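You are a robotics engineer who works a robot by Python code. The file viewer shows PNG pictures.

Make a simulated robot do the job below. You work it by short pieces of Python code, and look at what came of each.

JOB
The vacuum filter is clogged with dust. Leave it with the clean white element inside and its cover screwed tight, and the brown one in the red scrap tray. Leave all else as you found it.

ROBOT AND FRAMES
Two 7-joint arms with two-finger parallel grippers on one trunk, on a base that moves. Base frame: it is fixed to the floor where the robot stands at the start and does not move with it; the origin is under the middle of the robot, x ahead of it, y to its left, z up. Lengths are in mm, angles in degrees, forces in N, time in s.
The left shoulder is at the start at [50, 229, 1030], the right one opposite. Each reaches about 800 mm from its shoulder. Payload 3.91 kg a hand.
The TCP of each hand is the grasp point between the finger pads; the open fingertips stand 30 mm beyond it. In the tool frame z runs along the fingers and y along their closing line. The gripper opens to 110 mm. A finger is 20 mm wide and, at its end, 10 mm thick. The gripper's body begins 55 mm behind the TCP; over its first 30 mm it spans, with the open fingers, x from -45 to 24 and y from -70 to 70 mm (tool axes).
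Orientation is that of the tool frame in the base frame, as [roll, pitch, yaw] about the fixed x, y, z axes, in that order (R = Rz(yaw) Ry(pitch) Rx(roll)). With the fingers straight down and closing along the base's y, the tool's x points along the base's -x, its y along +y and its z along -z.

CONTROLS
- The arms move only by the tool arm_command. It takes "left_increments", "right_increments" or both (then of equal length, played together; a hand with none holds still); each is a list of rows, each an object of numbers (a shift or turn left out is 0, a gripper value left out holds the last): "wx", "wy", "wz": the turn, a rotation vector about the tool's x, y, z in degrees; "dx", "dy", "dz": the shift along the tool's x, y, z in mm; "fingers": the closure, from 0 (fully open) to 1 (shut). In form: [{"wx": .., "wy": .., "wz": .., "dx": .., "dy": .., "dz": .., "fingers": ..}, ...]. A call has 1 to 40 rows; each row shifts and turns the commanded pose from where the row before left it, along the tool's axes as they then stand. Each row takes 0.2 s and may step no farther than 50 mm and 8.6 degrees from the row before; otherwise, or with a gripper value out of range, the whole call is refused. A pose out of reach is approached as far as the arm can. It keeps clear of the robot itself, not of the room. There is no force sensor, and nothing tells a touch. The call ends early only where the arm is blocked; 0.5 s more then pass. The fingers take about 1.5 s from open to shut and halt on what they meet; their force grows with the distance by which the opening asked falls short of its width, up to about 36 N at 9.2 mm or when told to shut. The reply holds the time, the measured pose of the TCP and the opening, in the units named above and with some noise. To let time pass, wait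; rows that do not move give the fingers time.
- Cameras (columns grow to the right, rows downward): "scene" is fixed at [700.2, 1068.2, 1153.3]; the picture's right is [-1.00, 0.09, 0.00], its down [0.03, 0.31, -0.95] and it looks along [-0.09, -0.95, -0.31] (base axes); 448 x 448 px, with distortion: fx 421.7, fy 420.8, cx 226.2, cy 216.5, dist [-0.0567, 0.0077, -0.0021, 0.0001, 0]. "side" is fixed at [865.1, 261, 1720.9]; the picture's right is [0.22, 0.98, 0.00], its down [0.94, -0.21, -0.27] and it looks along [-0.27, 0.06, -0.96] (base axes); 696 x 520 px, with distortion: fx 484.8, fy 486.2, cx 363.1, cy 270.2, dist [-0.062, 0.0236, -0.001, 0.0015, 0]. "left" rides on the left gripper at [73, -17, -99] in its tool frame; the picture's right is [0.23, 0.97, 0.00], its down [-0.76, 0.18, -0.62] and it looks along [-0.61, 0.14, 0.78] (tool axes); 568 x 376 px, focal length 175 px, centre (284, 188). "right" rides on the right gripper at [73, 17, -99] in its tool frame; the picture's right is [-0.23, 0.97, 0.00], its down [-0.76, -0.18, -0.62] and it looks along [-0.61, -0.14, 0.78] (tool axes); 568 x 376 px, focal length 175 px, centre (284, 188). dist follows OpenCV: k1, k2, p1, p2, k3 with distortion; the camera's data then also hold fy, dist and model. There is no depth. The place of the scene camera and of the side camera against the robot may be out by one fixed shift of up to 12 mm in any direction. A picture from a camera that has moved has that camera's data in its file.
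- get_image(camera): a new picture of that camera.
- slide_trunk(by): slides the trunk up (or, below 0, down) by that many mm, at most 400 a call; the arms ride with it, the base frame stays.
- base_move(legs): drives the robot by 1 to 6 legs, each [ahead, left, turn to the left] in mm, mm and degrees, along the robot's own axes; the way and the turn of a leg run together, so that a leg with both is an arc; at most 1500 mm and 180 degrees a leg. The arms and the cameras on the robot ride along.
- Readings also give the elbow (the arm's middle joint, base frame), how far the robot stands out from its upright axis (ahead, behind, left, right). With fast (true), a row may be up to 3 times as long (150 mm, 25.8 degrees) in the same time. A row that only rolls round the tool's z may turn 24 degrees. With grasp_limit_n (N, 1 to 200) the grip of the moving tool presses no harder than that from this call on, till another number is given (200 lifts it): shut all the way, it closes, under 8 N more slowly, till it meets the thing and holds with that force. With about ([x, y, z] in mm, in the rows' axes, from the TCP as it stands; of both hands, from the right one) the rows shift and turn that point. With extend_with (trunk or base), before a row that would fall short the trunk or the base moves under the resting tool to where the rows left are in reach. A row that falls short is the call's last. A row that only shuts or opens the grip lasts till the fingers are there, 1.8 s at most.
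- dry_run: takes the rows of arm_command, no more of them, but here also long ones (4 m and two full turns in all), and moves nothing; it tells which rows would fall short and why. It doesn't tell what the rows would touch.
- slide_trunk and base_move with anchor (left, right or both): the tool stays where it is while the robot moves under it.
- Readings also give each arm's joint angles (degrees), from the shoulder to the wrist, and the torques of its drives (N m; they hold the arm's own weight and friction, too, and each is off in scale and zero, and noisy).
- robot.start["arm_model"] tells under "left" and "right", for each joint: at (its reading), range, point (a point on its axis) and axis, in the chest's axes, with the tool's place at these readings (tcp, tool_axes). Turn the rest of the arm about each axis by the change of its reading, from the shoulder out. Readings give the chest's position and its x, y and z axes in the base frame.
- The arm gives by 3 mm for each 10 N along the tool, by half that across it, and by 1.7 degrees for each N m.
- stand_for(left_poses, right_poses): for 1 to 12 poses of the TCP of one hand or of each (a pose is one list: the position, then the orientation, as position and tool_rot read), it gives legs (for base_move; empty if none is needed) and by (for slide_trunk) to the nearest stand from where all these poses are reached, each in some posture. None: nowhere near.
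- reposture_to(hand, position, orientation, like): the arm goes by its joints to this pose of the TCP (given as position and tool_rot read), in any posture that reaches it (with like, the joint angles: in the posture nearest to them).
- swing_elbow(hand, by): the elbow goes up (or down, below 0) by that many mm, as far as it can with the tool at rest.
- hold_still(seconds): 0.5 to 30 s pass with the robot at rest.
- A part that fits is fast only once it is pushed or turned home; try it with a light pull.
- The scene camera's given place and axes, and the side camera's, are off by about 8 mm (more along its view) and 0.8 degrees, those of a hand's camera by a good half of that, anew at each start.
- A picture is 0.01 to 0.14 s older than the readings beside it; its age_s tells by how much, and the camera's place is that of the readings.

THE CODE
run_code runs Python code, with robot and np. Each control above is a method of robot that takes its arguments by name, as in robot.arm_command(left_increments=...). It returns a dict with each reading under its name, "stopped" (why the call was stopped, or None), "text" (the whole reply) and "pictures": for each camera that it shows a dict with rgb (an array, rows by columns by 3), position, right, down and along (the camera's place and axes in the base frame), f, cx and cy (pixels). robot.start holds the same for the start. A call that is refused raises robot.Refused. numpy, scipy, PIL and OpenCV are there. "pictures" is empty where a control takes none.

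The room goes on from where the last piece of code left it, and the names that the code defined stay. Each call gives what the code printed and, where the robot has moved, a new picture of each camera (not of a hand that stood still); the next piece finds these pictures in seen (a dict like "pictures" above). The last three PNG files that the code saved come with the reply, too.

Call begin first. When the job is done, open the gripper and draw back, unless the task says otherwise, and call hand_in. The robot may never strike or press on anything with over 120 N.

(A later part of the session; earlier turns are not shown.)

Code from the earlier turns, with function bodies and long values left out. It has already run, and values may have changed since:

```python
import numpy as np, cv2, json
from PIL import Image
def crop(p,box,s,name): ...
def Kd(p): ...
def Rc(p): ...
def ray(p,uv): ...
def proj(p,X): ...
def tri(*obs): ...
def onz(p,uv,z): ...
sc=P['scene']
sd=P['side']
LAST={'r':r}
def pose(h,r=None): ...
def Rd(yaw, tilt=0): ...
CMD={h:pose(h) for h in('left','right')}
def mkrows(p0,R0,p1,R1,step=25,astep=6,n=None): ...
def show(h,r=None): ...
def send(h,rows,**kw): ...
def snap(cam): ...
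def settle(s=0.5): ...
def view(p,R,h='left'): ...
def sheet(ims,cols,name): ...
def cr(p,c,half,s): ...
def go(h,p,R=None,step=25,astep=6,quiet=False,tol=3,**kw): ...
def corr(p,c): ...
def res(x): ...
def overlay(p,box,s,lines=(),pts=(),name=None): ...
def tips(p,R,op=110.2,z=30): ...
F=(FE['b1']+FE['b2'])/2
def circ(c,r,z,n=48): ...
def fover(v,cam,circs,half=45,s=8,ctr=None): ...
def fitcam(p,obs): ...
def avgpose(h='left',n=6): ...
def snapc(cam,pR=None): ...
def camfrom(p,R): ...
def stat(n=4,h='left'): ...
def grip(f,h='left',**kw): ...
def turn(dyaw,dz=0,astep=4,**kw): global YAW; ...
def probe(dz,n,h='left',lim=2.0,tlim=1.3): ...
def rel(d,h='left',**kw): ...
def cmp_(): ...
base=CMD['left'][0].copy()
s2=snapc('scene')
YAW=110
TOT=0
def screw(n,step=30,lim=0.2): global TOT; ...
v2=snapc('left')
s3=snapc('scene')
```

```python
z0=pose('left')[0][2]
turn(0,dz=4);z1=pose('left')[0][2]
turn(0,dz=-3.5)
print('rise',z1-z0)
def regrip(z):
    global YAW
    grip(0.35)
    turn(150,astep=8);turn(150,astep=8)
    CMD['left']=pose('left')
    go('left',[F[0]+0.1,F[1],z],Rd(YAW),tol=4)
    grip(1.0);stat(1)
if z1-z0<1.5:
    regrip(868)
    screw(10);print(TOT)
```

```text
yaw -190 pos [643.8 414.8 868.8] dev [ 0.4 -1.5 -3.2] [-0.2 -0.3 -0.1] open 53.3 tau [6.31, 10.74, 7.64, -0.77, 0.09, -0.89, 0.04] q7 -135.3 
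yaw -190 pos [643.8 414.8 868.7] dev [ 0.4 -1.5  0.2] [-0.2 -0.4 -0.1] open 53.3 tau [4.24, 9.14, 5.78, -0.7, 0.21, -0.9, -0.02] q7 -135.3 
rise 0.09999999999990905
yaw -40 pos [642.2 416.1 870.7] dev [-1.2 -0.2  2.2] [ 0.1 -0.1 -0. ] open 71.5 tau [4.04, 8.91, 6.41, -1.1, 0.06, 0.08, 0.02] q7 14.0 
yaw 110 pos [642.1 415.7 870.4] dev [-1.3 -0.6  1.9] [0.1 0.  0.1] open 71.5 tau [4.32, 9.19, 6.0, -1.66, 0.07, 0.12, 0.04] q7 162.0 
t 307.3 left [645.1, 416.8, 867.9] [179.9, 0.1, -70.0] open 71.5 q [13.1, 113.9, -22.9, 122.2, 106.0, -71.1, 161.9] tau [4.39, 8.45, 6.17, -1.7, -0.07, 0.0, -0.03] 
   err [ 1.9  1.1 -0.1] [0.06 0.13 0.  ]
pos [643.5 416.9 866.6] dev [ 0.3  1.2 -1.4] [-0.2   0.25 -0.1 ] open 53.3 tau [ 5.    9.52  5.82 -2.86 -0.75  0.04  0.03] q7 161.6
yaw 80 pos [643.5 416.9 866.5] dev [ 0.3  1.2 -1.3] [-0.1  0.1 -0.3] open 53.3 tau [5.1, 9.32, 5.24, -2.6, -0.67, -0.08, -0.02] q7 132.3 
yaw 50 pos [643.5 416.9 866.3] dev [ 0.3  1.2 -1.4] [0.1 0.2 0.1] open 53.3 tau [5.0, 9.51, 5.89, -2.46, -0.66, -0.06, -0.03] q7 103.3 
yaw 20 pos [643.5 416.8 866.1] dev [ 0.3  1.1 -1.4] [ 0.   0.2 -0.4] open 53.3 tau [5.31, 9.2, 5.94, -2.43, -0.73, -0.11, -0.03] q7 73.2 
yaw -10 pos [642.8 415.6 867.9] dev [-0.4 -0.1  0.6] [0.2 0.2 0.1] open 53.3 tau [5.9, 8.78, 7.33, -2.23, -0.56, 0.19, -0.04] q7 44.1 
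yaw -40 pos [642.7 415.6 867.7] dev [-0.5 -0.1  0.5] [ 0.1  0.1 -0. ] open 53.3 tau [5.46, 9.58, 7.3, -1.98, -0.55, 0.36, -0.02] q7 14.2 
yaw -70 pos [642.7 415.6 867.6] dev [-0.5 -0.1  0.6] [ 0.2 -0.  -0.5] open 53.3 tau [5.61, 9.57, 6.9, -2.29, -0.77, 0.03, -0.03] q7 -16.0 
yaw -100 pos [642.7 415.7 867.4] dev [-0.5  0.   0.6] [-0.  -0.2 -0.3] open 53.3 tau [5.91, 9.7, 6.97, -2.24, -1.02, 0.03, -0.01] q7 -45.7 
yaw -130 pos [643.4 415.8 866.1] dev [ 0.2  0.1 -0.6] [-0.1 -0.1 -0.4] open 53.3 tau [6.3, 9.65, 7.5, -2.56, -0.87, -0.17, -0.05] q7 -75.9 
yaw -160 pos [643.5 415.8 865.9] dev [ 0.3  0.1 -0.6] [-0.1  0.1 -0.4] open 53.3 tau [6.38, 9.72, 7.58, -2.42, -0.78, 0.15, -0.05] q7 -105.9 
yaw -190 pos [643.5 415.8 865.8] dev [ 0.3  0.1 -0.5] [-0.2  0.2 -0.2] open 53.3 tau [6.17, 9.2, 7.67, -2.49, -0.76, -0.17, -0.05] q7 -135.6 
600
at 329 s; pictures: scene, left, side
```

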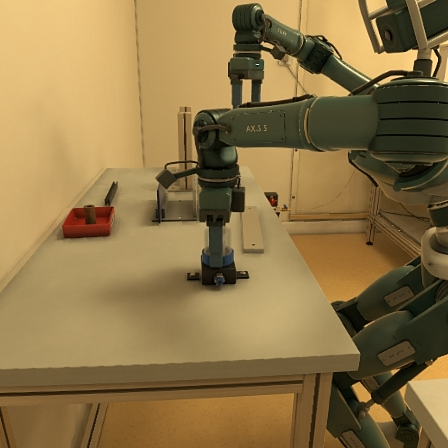

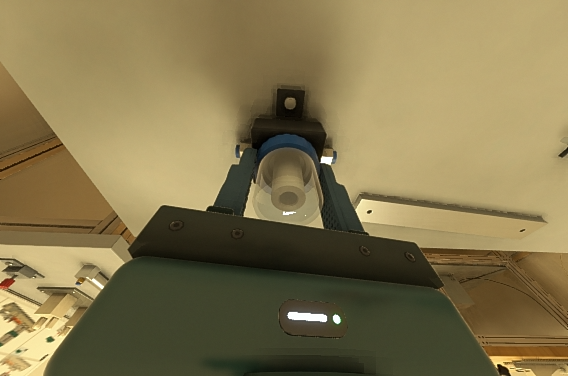

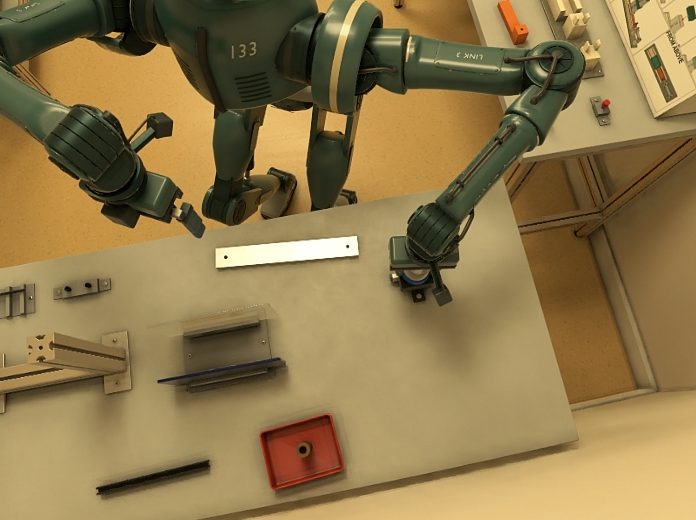

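```python
regrip(866.5)
hit=screw(10,lim=0.12);print(TOT)
if not hit:
    regrip(865.5)
    hit=screw(4,lim=0.12)
    if not hit: hit=screw(12,step=10,lim=0.12)
print(TOT)
```

```text
yaw -40 pos [643.9 415.7 867.4] dev [0.7 0.  1.1] [-0.3 -0.2 -0.4] open 71.7 tau [4.69, 8.76, 5.88, -1.2, 0.11, 0.1, -0.02] q7 13.4 
yaw 110 pos [643.7 415.2 867.4] dev [ 0.5 -0.5  1.1] [ 0.2  0.2 -0.4] open 71.7 tau [4.26, 9.25, 6.13, -1.6, 0.07, 0.12, 0.02] q7 161.8 
t 338.6 left [644.8, 415.9, 866.8] [-179.9, -0.5, -70.2] open 71.7 q [14.8, 113.5, -24.4, 122.5, 105.5, -70.9, 161.5] tau [4.25, 8.57, 5.7, -1.71, -0.09, 0.13, -0.02] 
   err [1.6 0.2 0.3] [-0.44 -0.26 -0.2 ]
pos [643.8 416.  866.6] dev [0.6 0.3 0.1] [-0.19 -0.07 -0.2 ] open 53.6 tau [ 4.81  9.23  6.04 -2.6  -0.75  0.12  0.02] q7 161.8
yaw 80 pos [643.8 416.  866.4] dev [0.6 0.3 0.1] [-0.2  0.1 -0.1] open 53.6 tau [4.45, 9.14, 5.97, -2.55, -0.71, -0.06, -0.04] q7 132.5 
yaw 50 pos [643.9 416.  866.3] dev [0.7 0.3 0.1] [-0.2  0.1  0.1] open 53.6 tau [5.1, 10.06, 6.35, -2.17, -0.6, -0.26, -0.02] q7 103.2 
yaw 20 pos [643.9 415.9 866.1] dev [0.7 0.2 0.1] [-0.1  0.2  0.1] open 53.6 tau [5.41, 10.12, 5.96, -1.98, -0.57, 0.07, -0.03] q7 73.5 
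yaw -10 pos [642.7 416.  865.8] dev [-0.5  0.3 -0. ] [ 0.   0.1 -0.1] open 53.6 tau [5.54, 9.46, 6.26, -2.02, -0.85, -0.24, -0.03] q7 43.9 
yaw -40 pos [642.6 416.  865.7] dev [-0.6  0.3  0. ] [-0.1 -0.1  0.2] open 53.6 tau [5.61, 9.39, 6.57, -2.51, -0.58, -0.17, -0.03] q7 14.3 
yaw -70 pos [642.6 416.  865.5] dev [-0.6  0.3 -0. ] [-0.3 -0.1  0.1] open 53.6 tau [5.69, 9.01, 6.72, -2.19, -0.67, -0.02, -0.05] q7 -15.7 
yaw -100 pos [642.6 416.  865.3] dev [-0.6  0.3 -0. ] [-0.2  0.   0.2] open 53.6 tau [5.2, 9.69, 6.69, -1.72, -0.84, -0.15, 0.03] q7 -45.4 
yaw -130 pos [643.8 415.9 866.2] dev [0.6 0.2 1. ] [-0.4  0.   0.2] open 53.6 tau [5.35, 9.38, 7.24, -1.94, -0.79, -0.31, -0.02] q7 -75.4 
yaw -160 pos [643.8 415.9 866. ] dev [0.6 0.2 1. ] [-0.1  0.2  0. ] open 53.6 tau [6.07, 9.73, 7.12, -1.97, -0.71, 0.04, -0.02] q7 -105.4 
yaw -190 pos [643.8 415.9 865.8] dev [0.6 0.2 1. ] [0.  0.1 0. ] open 53.6 tau [6.11, 9.36, 7.21, -1.86, -0.79, -0.23, -0.02] q7 -135.3 
900
yaw -40 pos [644.9 417.2 866. ] dev [1.7 1.5 1.2] [-0.2 -0.4  0.1] open 71.5 tau [3.97, 8.93, 6.4, -0.85, 0.06, 0.07, 0.03] q7 14.0 
yaw 110 pos [644.3 416.9 867.7] dev [1.1 1.2 2.9] [-0.  -0.2 -0.3] open 71.5 tau [4.81, 9.21, 5.58, -1.44, 0.02, 0.12, 0.06] q7 161.7 
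t 368.6 left [641.7, 415.7, 864.6] [-179.8, -0.1, -70.2] open 71.5 q [14.0, 113.6, -23.9, 122.9, 105.2, -70.7, 162.3] tau [5.18, 8.92, 5.62, -1.3, -0.06, 0.13, 0.0] 
   err [-1.5  0.  -0.9] [-0.03 -0.22 -0.2 ]
pos [644.5 415.1 863.3] dev [ 1.3 -0.6 -2.2] [-0.19 -0.07  0.2 ] open 53.5 tau [ 4.55  8.64  5.87 -1.3   0.09  0.05  0.01] q7 162.3
yaw 80 pos [644.6 415.1 863.2] dev [ 1.4 -0.6 -2.1] [-0.3  0.2 -0. ] open 53.5 tau [5.13, 9.26, 6.91, -1.66, -0.05, 0.08, 0.02] q7 132.8 
yaw 50 pos [644.7 415.1 863. ] dev [ 1.5 -0.6 -2.2] [-0.2  0.3 -0. ] open 53.5 tau [7.27, 10.85, 8.6, -1.85, -0.08, -0.06, 0.02] q7 103.1 
yaw 20 pos [644.7 415.  862.9] dev [ 1.5 -0.7 -2.1] [0.  0.2 0.1] open 53.5 tau [7.01, 10.0, 9.24, -2.1, -0.3, -0.08, -0.02] q7 73.9 
yaw -10 pos [643.4 415.5 864. ] dev [ 0.2 -0.2 -0.8] [0.  0.1 0. ] open 53.5 tau [7.11, 10.85, 8.84, -1.99, -0.55, -0.05, 0.08] q7 44.1 
yaw -20 pos [643.4 415.4 864. ] dev [ 0.2 -0.3 -0.8] [0.1 0.2 0.4] open 53.5 tau [6.77, 10.03, 9.32, -2.25, -0.51, -0.1, -0.05] q7 34.5 
yaw -30 pos [643.4 415.4 863.9] dev [ 0.2 -0.3 -0.8] [0.  0.1 0.2] open 53.5 tau [7.19, 10.32, 9.24, -1.92, -0.45, 0.08, 0.04] q7 24.5 
yaw -40 pos [643.4 415.5 863.9] dev [ 0.2 -0.2 -0.8] [-0.   0.1  0.2] open 53.5 tau [6.81, 10.23, 9.04, -2.39, -0.29, -0.19, 0.02] q7 14.4 
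yaw -50 pos [643.4 415.4 863.8] dev [ 0.2 -0.3 -0.8] [0.1 0.1 0.5] open 53.5 tau [6.71, 10.19, 8.51, -1.16, 0.02, -0.39, -0.15] q7 4.9 
TORQUE/STOP
1060
at 383 s; pictures: scene, left, side
```

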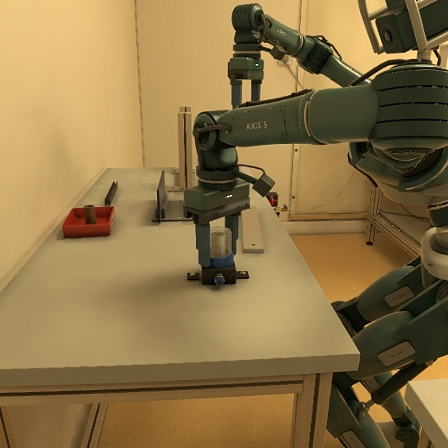

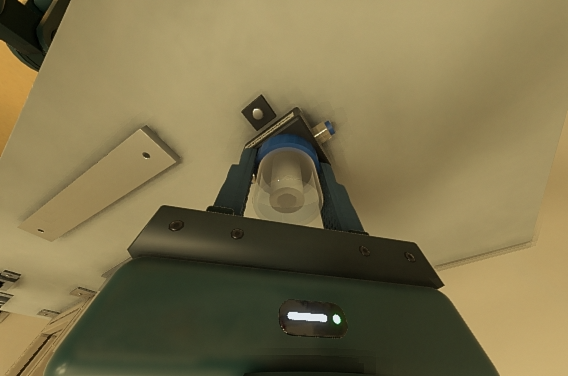

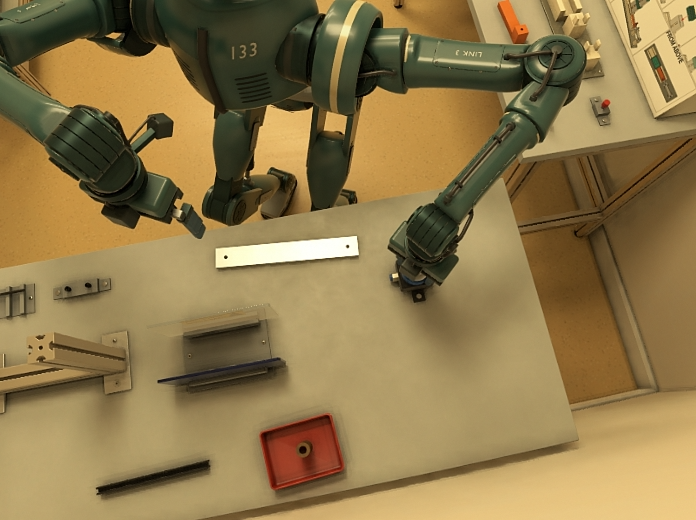

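```python
turn(0,dz=-1.5)
for k in range(14):
    r=turn(-3,astep=1.5);TOT+=3
    if r['stopped'] or abs(r['left_joint torques'][6])>0.55:break
print(TOT)
```

```text
yaw -50 pos [643.4 415.4 863.8] dev [ 0.2 -0.3  0.7] [0.1 0.1 0.5] open 53.5 tau [5.38, 9.63, 7.43, -1.02, 0.06, -0.33, -0.11] q7 4.9 
yaw -53 pos [643.4 415.4 863.8] dev [ 0.2 -0.3  0.7] [-0.   0.   0.7] open 53.5 tau [6.06, 10.0, 7.44, -0.49, 0.08, -0.4, -0.16] q7 2.0 
yaw -56 pos [643.4 415.4 863.8] dev [ 0.2 -0.3  0.7] [ 0.1 -0.1  0.8] open 53.5 tau [6.23, 9.25, 7.38, -0.77, 0.15, -0.43, -0.21] q7 -0.8 
yaw -59 pos [643.4 415.4 863.8] dev [ 0.2 -0.3  0.7] [-0.1  0.   0.6] open 53.5 tau [6.62, 9.14, 7.97, -1.54, -0.24, -0.09, -0.24] q7 -3.9 
yaw -62 pos [643.4 415.4 863.8] dev [ 0.2 -0.3  0.7] [-0.   0.   0.9] open 53.5 tau [6.65, 9.11, 7.95, -1.47, -0.33, -0.03, -0.26] q7 -6.7 
yaw -65 pos [643.4 415.4 863.7] dev [ 0.2 -0.3  0.6] [-0.   0.   0.7] open 53.5 tau [6.73, 9.12, 8.06, -1.44, -0.39, -0.03, -0.3] q7 -9.8 
yaw -68 pos [643.4 415.4 863.7] dev [ 0.2 -0.3  0.6] [-0.   0.1  0.7] open 53.5 tau [6.74, 9.1, 8.06, -1.47, -0.37, 0.0, -0.31] q7 -12.8 
yaw -71 pos [643.4 415.4 863.7] dev [ 0.2 -0.3  0.6] [-0.1  0.1  1.2] open 53.5 tau [6.59, 9.28, 8.22, -1.33, -0.41, -0.02, -0.6] q7 -15.2 
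1081
at 388 s; pictures: scene, left, side
```

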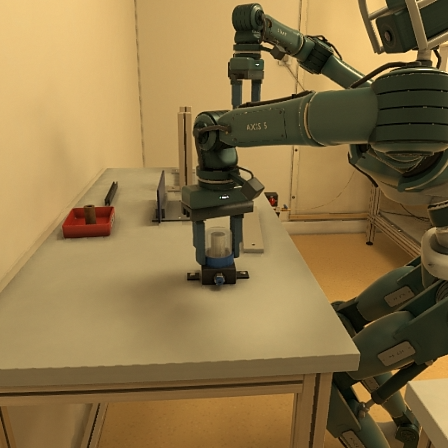

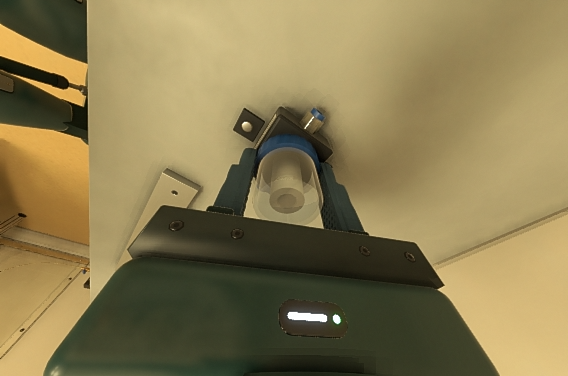

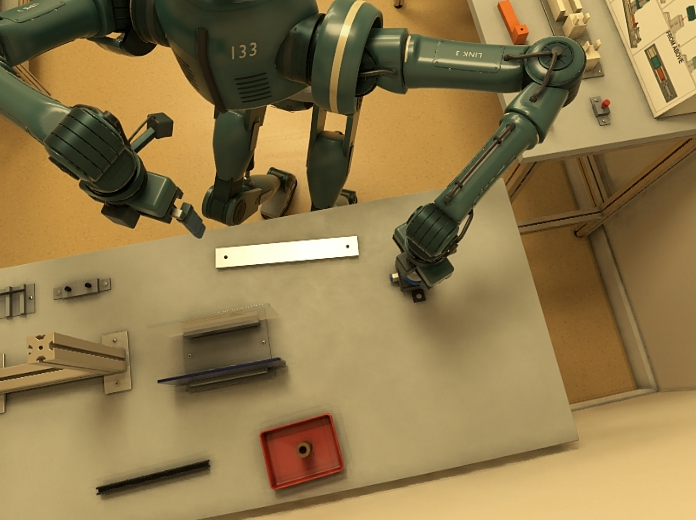

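```python
r=turn(-0.7)
print(r['left_joint torques'][6])
if abs(r['left_joint torques'][6])>0.7:
    turn(1.0)
    grip(0.3)
    CMD['left']=pose('left')
    go('left',[F[0],F[1],960],Rd(YAW),step=10,tol=5)
    v=snapc('left');s4=snapc('scene')
    sheet([cr(sc,(218,255),35,10)[0],cr(s4,(218,255),35,10)[0]],2,'a.png')
```

```text
yaw -71.7 pos [643.4 415.4 863.7] dev [ 0.2 -0.3  0.6] [0.  0.2 1.7] open 53.7 tau [6.71, 9.66, 8.18, -1.15, -0.47, -0.02, -0.97] q7 -15.5 
-0.97
yaw -70.7 pos [643.4 415.4 863.7] dev [ 0.2 -0.3  0.6] [0.  0.2 0.7] open 53.7 tau [6.19, 9.47, 8.27, -1.4, -0.41, 0.03, -0.36] q7 -15.5 
t 392.9 left [643.4, 415.5, 959.3] [180.0, 0.1, 109.4] open 76.8 q [27.1, 105.3, -12.6, 118.0, 109.4, -96.7, -16.7] tau [4.0, 8.02, 6.21, -1.81, 0.0, -0.04, 0.07] 
   err [ 0.3 -0.2 -0.7] [-0.09 -0.03  0.1 ]
at 393 s; pictures: scene, left, side, a.png
```

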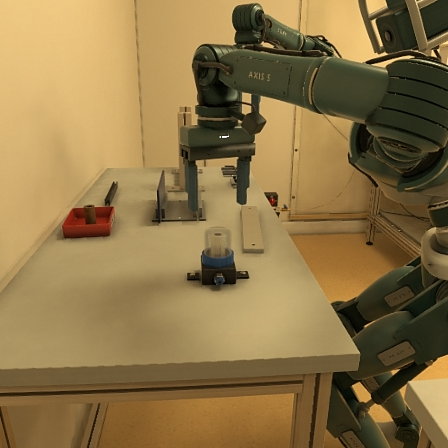

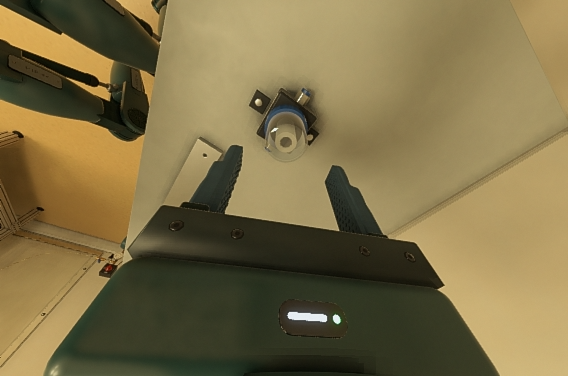

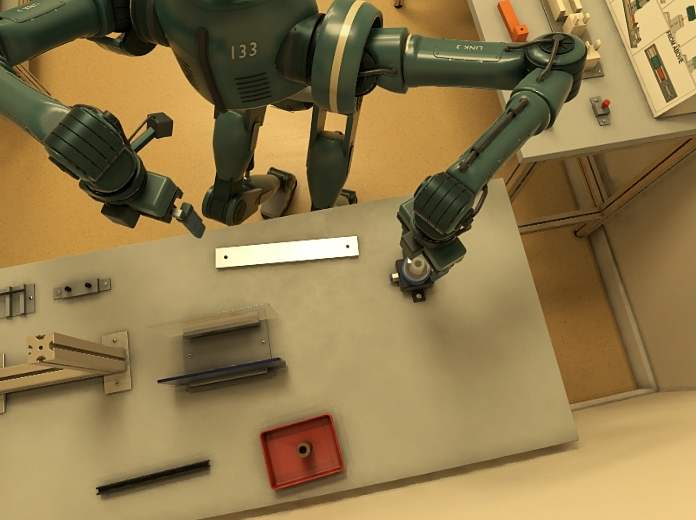

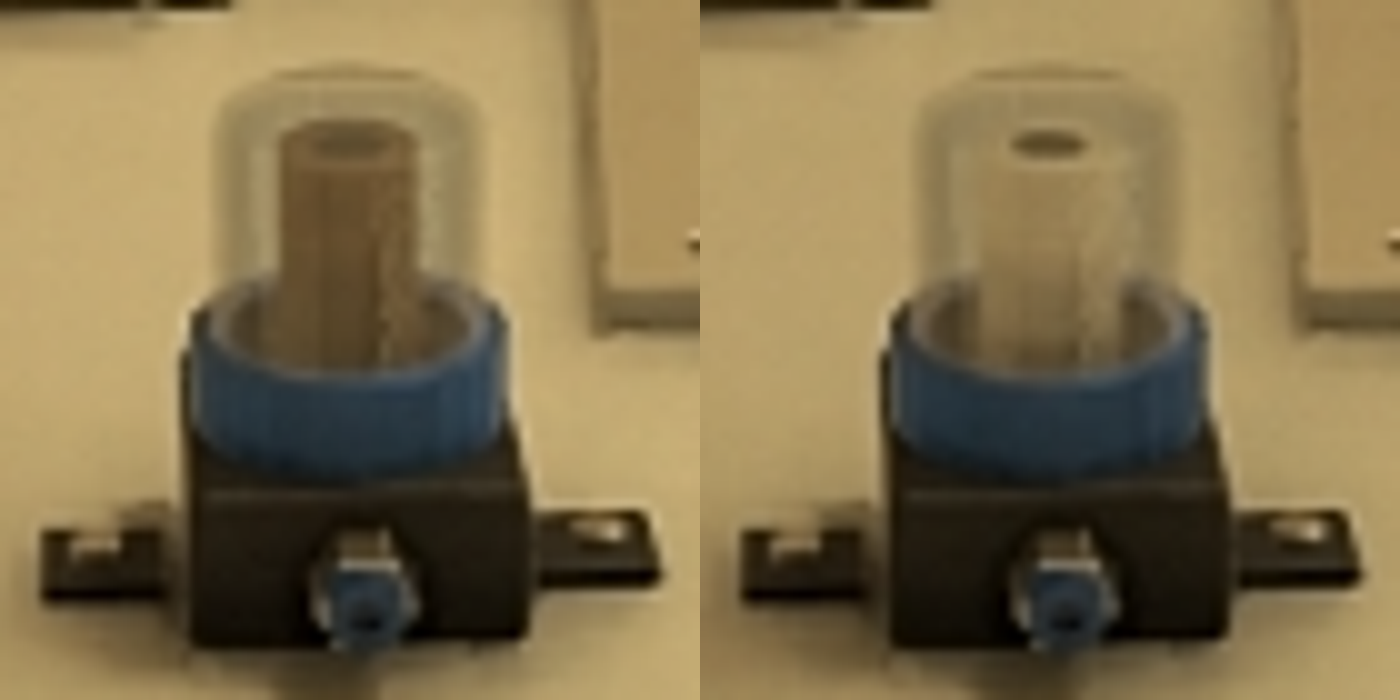

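```python
grip(0.0)
go('left',[612,347,1030],Rd(-30),tol=5)
r=robot.base_move(legs=[[-138,-80,0]]);LAST['r']=r;print(r['stopped'],r['robot x, y, heading'])
settle(2)
e=snap('side');e2=snap('scene')
sheet([sd['rgb'],e['rgb'],np.clip(cv2.absdiff(sd['rgb'],e['rgb']).astype(int)*3,0,255).astype(np.uint8)],2,'a.png')
Image.fromarray(e2['rgb']).crop((40,150,290,340)).resize((1250,950),Image.BICUBIC).save('b.png')
```

```text
t 395.6 left [612.4, 346.5, 1029.6] [-179.7, 0.2, 150.0] open 109.4 q [6.6, 123.2, 12.8, 117.4, 128.4, -90.4, 29.6] tau [5.4, 6.82, 5.03, -3.31, 0.07, -0.07, -0.01] 
   err [ 0.4 -0.5 -0.4] [-0.36 -0.02 -0.  ]
None [-1.6, 201.5, -30.0]
at 399 s; pictures: scene, right, left, side, a.png, b.png
```

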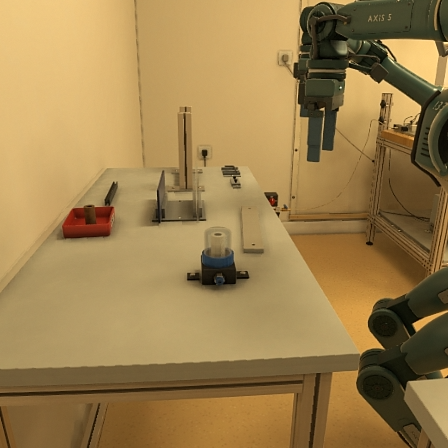

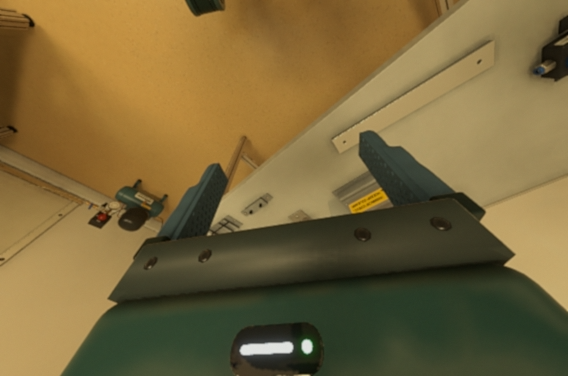

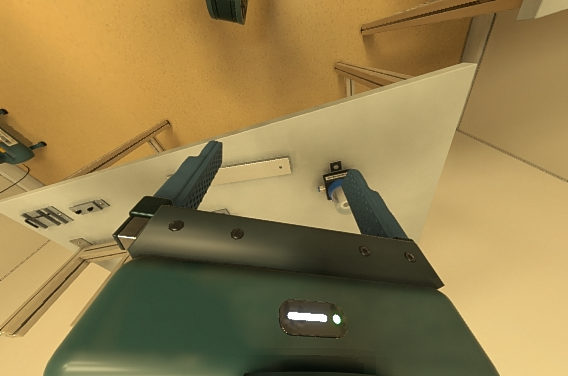

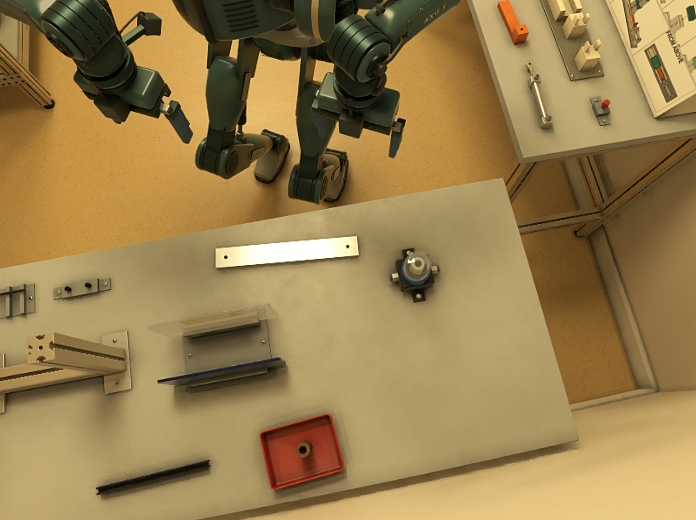

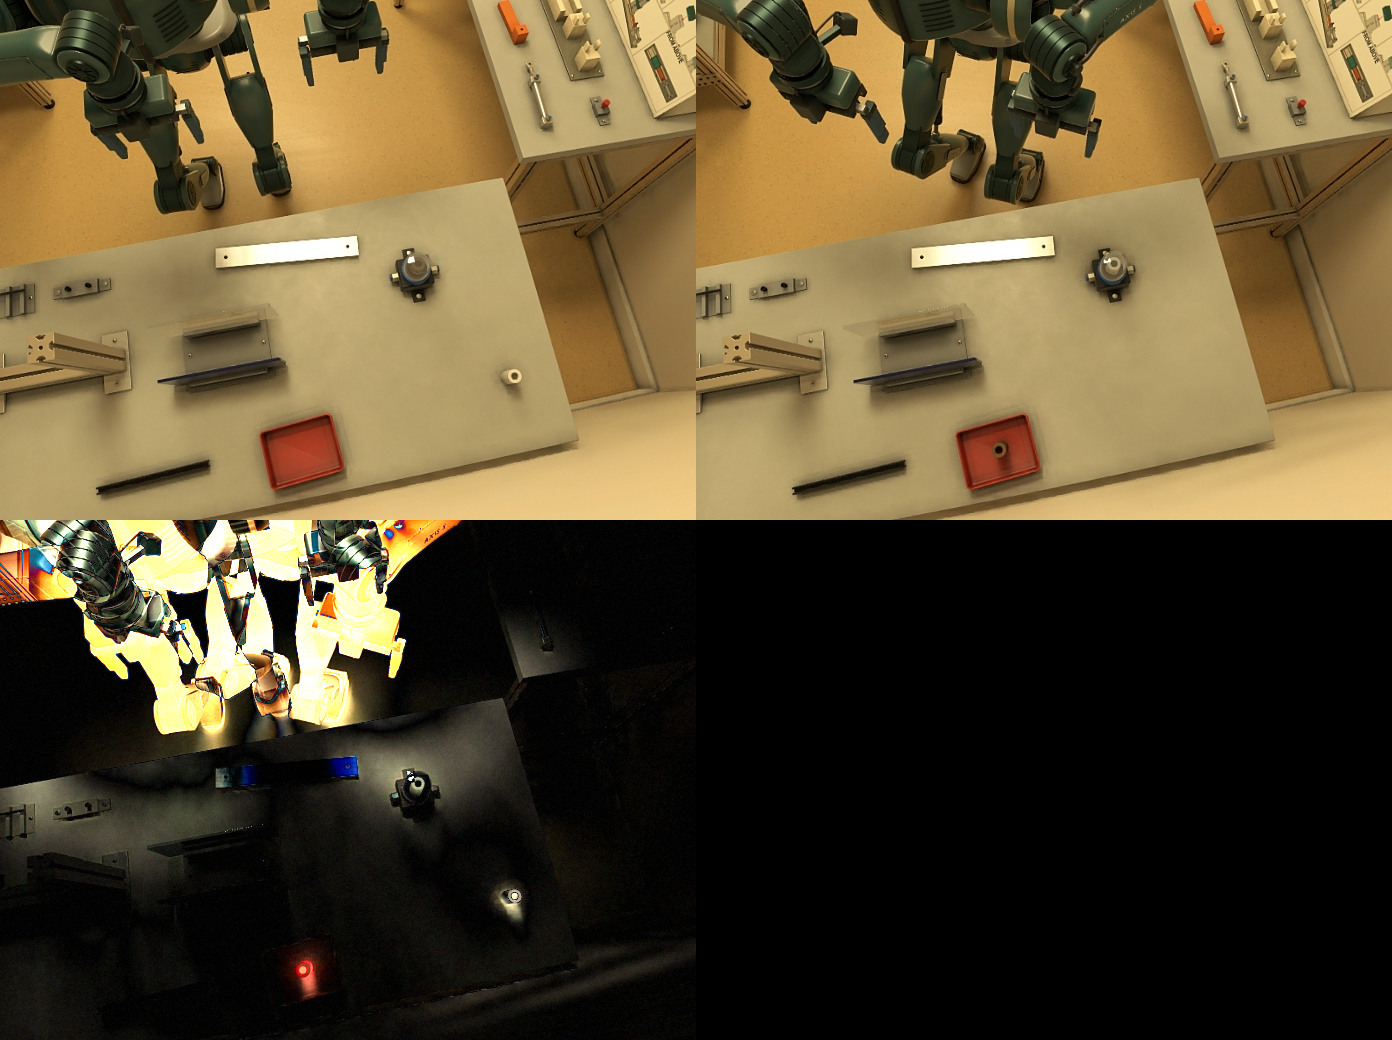

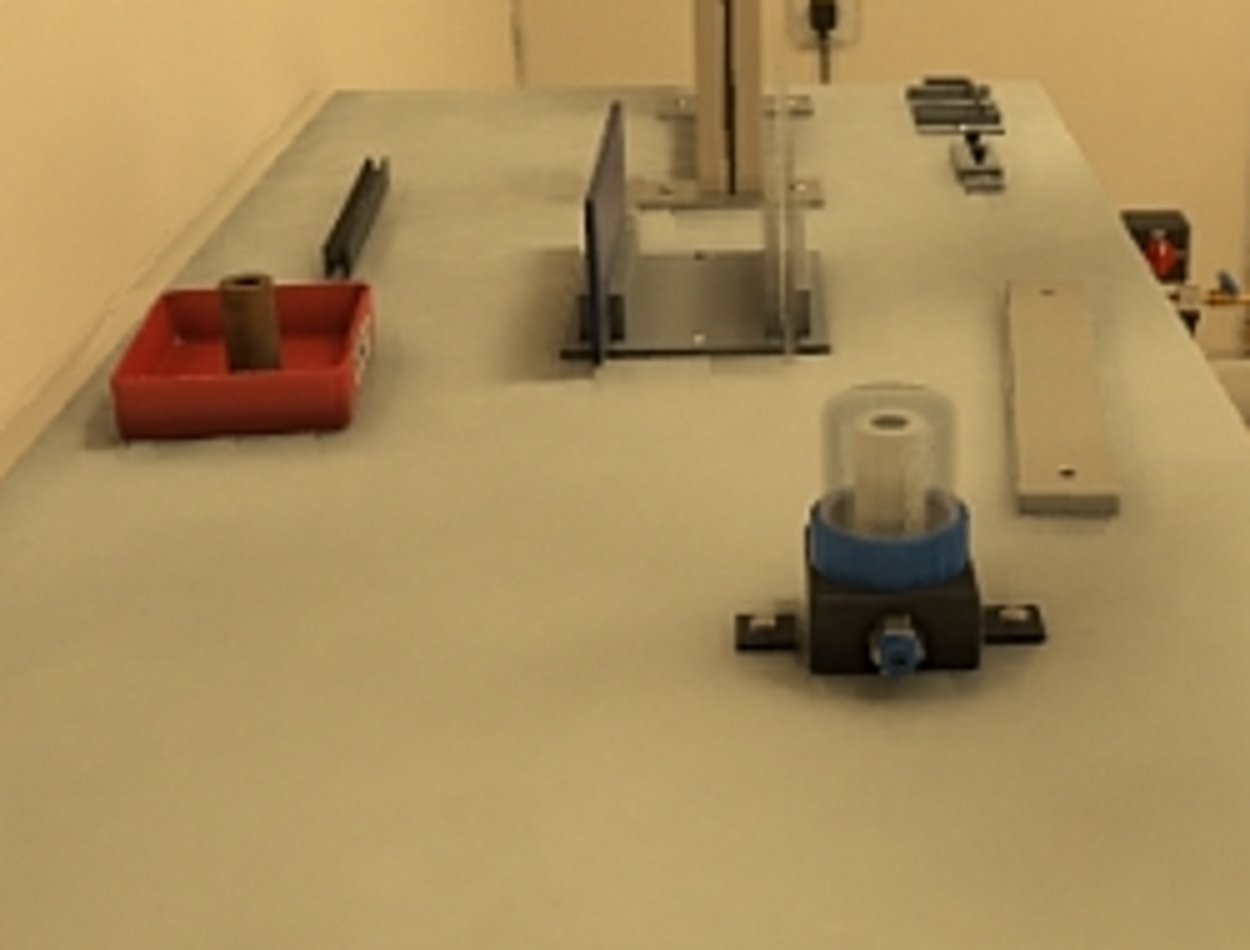

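Request:
hand_in()

```text
Handed in.
```

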